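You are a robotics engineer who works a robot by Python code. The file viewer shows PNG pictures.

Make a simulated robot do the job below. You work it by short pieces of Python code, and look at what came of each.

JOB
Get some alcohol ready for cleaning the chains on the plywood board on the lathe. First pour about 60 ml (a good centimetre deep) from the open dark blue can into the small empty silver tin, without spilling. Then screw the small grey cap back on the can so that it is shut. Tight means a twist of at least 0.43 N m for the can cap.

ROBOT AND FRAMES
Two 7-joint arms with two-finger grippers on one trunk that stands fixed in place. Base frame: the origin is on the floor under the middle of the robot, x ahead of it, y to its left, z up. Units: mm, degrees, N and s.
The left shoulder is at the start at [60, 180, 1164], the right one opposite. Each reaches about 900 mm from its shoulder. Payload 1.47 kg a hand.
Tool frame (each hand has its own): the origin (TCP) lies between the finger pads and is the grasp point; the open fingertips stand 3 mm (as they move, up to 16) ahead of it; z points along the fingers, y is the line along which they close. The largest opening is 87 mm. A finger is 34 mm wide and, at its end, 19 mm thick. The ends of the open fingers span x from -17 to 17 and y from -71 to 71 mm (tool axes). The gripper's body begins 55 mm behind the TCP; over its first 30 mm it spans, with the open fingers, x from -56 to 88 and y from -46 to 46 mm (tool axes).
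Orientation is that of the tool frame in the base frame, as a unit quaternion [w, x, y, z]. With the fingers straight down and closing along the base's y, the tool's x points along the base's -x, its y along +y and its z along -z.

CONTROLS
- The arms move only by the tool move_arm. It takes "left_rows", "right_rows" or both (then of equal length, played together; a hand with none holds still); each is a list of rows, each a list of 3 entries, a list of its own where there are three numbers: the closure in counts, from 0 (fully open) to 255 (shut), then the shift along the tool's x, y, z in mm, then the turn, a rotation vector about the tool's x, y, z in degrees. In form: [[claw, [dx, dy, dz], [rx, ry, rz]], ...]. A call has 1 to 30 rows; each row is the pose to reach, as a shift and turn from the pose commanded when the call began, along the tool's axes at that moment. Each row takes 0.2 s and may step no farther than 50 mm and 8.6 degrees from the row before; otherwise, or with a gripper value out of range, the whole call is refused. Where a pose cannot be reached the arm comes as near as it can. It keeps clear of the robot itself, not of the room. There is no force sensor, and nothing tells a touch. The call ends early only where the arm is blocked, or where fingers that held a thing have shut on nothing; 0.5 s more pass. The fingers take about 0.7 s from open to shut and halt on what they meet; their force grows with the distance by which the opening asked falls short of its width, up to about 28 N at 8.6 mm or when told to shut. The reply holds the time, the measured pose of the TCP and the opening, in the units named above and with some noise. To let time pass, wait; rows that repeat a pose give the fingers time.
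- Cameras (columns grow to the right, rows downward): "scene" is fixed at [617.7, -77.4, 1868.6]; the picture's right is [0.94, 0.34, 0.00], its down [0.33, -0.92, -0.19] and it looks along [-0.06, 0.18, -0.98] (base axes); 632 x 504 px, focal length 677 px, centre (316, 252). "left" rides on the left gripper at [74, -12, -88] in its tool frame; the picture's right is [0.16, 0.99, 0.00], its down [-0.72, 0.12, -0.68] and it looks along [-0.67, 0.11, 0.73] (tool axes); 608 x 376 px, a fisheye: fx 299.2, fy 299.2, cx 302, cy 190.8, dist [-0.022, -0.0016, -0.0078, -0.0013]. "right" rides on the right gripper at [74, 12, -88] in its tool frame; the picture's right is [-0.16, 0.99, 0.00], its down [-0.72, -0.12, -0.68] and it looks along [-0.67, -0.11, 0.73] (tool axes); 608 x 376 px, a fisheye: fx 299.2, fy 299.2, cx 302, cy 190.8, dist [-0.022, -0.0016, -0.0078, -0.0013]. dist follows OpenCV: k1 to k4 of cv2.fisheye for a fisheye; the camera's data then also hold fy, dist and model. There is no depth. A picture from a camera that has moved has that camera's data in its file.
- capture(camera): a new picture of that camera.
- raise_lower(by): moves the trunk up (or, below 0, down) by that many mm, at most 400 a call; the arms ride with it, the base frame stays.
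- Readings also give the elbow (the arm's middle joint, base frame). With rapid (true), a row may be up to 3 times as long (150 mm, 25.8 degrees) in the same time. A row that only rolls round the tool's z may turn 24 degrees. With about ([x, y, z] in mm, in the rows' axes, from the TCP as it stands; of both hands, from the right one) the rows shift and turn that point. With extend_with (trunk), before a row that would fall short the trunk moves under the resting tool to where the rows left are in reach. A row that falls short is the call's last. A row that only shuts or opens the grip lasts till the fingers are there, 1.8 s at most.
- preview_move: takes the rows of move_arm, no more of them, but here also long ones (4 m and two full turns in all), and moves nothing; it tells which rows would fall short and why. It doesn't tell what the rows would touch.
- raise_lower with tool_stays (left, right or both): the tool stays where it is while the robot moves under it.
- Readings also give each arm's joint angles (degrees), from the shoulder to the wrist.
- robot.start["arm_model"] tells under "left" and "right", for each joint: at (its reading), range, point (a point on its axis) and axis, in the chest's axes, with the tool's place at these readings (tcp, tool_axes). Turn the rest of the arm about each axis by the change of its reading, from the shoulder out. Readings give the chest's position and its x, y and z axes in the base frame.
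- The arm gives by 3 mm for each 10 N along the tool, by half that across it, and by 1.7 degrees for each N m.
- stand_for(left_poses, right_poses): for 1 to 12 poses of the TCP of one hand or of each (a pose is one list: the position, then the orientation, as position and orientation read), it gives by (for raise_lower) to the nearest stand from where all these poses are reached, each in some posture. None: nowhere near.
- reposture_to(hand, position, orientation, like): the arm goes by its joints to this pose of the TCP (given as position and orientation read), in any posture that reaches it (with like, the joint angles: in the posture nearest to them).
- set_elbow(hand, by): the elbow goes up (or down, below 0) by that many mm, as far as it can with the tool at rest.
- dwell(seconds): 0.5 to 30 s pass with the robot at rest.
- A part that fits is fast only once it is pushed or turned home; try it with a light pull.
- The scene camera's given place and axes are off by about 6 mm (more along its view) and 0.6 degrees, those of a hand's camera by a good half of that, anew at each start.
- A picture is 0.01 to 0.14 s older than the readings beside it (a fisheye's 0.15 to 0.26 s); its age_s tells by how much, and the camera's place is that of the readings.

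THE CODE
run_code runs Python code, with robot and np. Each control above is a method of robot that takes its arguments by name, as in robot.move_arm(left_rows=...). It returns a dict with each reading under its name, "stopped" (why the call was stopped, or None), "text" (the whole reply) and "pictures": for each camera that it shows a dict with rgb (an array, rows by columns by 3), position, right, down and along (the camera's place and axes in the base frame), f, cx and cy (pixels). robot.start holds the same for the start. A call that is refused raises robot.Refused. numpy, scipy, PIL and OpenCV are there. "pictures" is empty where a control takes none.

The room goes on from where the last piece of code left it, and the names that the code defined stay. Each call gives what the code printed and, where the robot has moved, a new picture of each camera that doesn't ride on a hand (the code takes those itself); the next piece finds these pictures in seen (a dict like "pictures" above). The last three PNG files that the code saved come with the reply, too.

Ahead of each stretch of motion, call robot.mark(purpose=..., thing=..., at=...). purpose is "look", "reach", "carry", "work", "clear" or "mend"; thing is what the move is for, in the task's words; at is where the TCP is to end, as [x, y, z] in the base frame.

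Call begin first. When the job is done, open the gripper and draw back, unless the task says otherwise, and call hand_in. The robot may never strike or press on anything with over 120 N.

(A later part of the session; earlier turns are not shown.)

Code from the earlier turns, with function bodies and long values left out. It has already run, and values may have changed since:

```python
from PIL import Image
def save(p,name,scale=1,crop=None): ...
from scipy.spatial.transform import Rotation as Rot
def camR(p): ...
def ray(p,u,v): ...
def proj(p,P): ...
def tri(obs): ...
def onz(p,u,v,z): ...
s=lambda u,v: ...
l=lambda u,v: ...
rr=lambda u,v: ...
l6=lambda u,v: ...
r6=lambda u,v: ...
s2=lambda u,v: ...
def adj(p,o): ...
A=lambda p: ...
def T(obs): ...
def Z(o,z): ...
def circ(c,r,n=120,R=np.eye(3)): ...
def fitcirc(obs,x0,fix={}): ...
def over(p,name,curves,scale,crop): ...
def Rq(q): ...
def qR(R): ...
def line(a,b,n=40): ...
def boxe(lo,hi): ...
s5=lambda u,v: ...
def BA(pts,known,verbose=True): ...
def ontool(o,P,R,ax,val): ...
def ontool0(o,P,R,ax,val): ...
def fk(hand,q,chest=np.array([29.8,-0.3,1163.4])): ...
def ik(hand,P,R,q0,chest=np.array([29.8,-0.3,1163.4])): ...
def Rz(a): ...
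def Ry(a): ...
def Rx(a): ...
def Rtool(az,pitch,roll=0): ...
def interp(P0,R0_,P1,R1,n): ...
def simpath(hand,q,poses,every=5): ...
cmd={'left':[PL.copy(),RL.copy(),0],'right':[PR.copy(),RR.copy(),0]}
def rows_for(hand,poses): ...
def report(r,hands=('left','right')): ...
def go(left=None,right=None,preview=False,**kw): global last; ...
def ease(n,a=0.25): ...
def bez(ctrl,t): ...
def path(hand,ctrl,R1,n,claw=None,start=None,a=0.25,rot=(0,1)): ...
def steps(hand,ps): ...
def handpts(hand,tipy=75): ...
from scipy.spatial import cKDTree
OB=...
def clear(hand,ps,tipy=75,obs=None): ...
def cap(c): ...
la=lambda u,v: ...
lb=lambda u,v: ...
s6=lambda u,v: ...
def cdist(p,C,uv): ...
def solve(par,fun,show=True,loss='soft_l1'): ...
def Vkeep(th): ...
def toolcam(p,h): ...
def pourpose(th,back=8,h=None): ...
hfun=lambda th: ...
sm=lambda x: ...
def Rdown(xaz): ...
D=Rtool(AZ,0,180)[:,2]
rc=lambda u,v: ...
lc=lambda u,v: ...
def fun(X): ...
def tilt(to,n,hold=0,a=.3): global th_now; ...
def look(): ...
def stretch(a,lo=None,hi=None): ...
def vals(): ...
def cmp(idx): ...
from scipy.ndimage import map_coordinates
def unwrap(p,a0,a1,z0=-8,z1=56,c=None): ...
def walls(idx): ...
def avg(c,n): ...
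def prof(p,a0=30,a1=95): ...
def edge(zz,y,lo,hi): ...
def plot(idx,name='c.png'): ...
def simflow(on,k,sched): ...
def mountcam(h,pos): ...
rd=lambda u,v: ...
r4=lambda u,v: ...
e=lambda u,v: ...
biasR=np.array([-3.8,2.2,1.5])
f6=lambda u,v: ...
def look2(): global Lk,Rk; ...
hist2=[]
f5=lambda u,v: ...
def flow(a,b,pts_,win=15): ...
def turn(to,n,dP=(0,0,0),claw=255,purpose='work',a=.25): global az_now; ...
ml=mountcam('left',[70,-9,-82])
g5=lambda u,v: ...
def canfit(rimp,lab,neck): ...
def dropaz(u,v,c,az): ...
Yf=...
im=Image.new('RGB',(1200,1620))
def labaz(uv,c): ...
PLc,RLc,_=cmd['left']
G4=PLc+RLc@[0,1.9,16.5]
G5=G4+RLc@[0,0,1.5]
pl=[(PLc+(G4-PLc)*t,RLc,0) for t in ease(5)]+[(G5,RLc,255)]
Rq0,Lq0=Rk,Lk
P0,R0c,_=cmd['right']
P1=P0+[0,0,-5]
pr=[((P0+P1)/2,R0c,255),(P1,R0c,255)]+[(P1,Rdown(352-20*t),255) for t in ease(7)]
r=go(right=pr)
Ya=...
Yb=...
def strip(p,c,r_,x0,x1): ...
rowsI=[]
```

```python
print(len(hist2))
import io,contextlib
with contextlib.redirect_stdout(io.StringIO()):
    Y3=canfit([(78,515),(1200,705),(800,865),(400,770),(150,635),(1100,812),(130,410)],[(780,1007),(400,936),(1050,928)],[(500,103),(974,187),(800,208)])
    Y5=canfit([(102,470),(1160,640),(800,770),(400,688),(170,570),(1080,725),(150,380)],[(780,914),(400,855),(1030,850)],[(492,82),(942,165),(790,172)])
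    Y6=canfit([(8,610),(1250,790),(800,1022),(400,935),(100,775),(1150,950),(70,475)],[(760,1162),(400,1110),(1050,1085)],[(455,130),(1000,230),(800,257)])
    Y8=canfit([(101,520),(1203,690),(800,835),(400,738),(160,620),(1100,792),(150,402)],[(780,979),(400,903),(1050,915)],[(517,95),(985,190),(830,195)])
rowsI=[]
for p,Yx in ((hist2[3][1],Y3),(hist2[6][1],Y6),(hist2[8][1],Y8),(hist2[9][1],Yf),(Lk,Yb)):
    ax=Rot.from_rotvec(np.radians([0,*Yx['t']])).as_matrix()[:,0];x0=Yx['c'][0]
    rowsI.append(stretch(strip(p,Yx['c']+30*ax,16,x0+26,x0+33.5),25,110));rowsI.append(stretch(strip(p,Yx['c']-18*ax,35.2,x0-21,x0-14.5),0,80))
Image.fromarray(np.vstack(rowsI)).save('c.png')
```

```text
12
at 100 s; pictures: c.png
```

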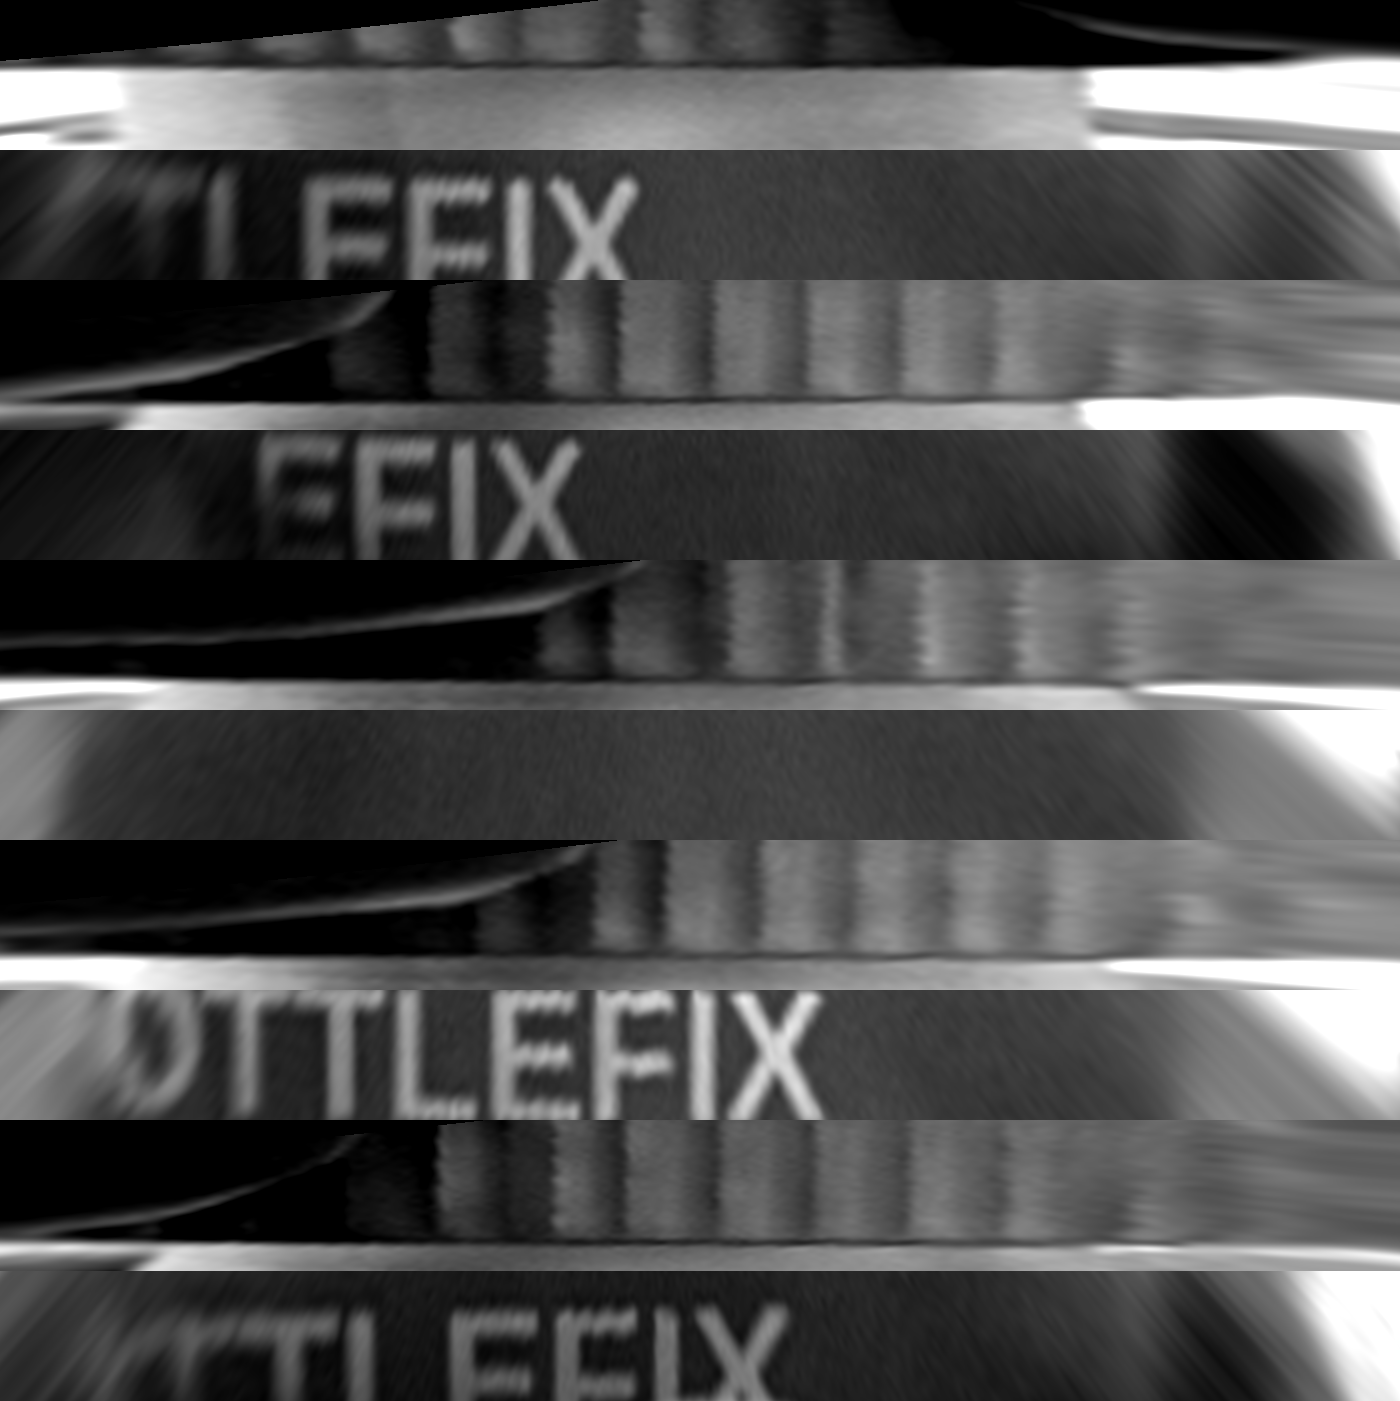

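```python
PLc,RLc,_=cmd['left'];P0,R0c,_=cmd['right']
OB['can']=np.vstack([circ([724.5,-57,z],35.4,50) for z in range(900,1015,8)]+[circ([724.5,-57,z],16,20) for z in range(1015,1060,4)])
n=15
PE=np.array([590,-140,1215.]);LE=PLc-135*D+[0,0,75]
pr=[(P0+[0,0,3],R0c,255),(P0+[0,0,3],R0c,110)]+[(bez([P0+[0,0,3],P0+[0,0,75],P0+[-40,0,150],PE],t),R0c,110 if t<.6 else 0) for t in ease(n,.3)]
pl=[(PLc,RLc,255),(PLc,RLc,255)]+[(PLc,RLc,0)]*3+[(bez([PLc,PLc-85*D,LE],t),RLc,0) for t in ease(n-3,.35)]
print(steps('left',pl),steps('right',pr));clear('left',pl[8:]);clear('right',[(p[0]+biasR,p[1]) for p in pr[4:]],55)
print(min(round(cKDTree(a[0]+handpts('left')@a[1].T).query(b[0]+biasR+handpts('right',55)@b[1].T)[0].min()) for a,b in zip(pl,pr)))
pv=go(left=pl,right=pr,preview=True)
if 'every row is in reach' in pv['text']:
    robot.mark(purpose='clear',thing='dark blue can',at=[float(v) for v in PE])
    r=go(left=pl,right=pr)
    Lf,Rf,Sf=cap('left'),cap('right'),cap('scene');save(Lf,'l.png',2);save(Rf,'r.png',2);save(Sf,'s.png',4,(280,200,540,504))
```

```text
[20.5  0. ] [27.2  0. ]
{'rest': 52, 'tin': 75, 'disc': 145, 'screwdriver': 43, 'can': 23} lowest 932.0
{'rest': 20, 'tin': 180, 'disc': 371, 'screwdriver': 152, 'can': 24} lowest 1066.0
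29
every row is in reach
t 103.9 stopped None chest [30.9, 0.0, 1163.1]
left [ 644.9   32.6 1058.6] dP [ 0.8  -0.22  0.4 ] dR [ 0.03  0.07 -0.  ] w 87.1 q [28.5, 56.1, 31.2, 109.7, 119.6, 44.3, -11.8] elb [348.1, 364.7, 1281.7]
right [ 589.2 -139.7 1214. ] dP [-0.8  0.3 -1. ] dR [ 0.03 -0.36  0.12] w 86.9 q [7.9, 33.0, 32.1, 80.6, -36.1, 80.7, -122.1] elb [284.4, -291.2, 1428.8]
at 104 s; pictures: scene, l.png, r.png, s.png
```

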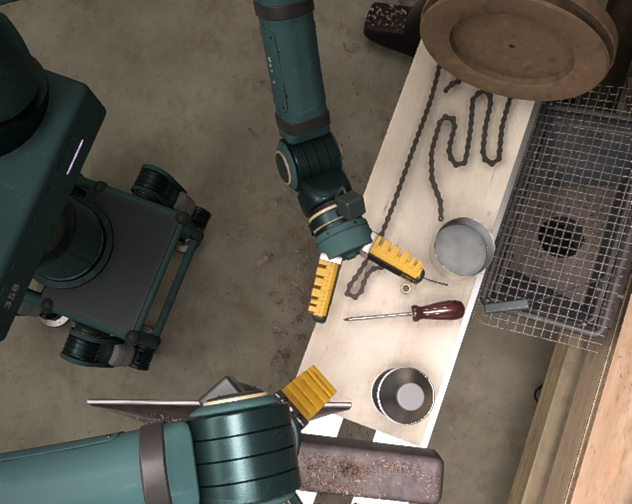

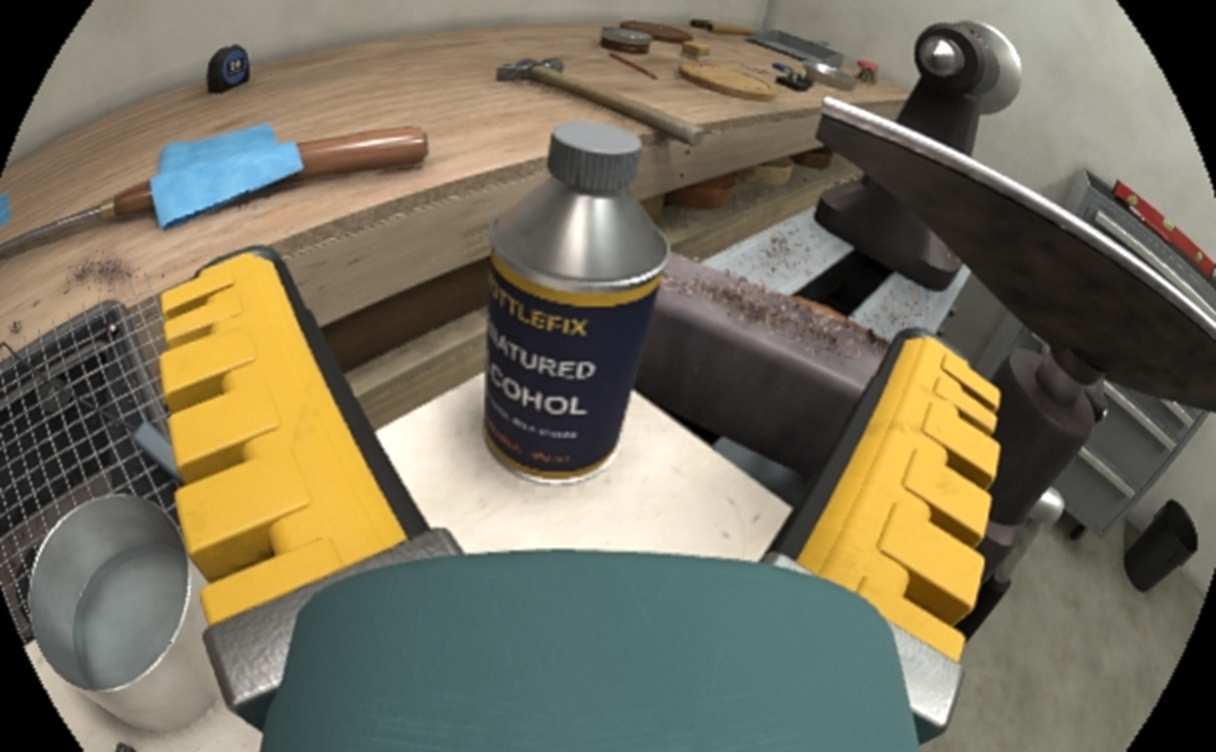

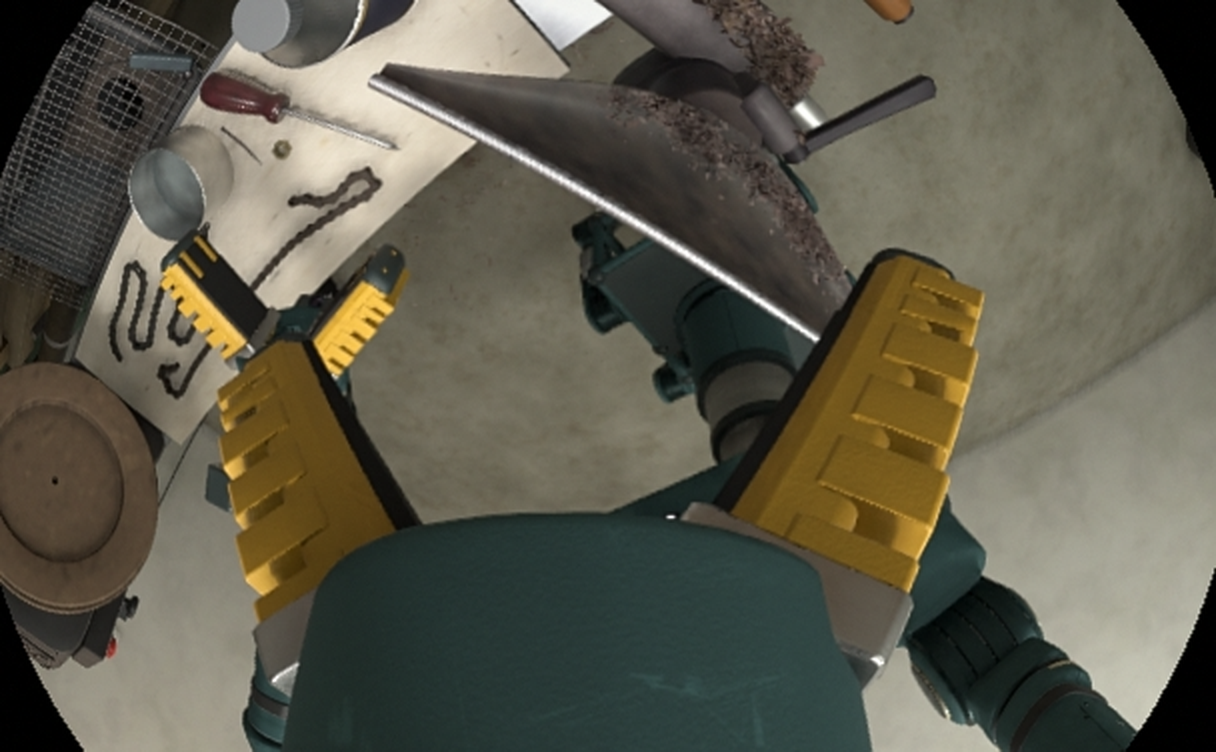

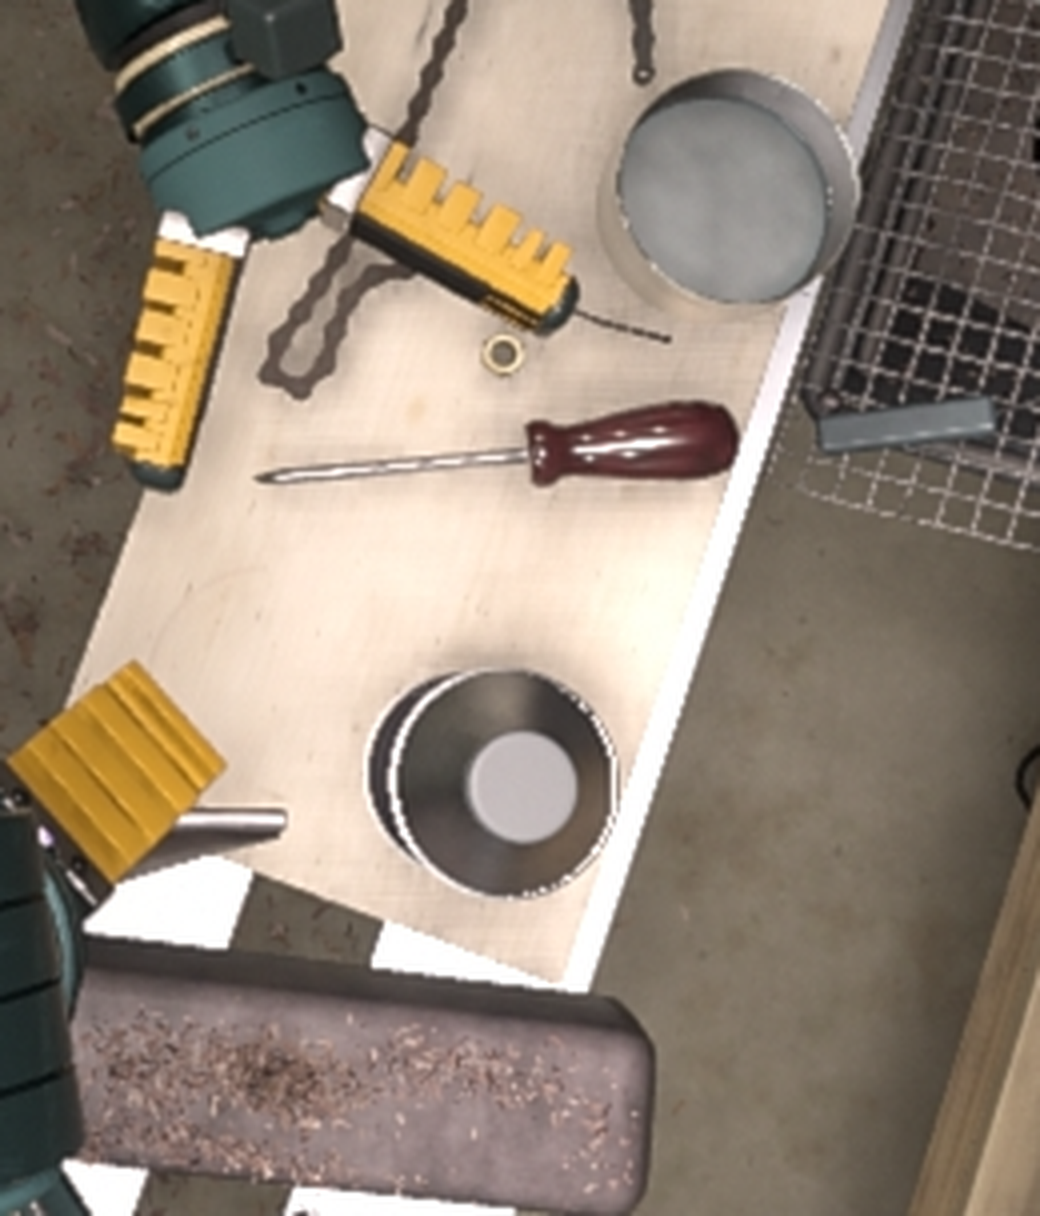

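Request:
hand_in()

```text
Handed in.
```

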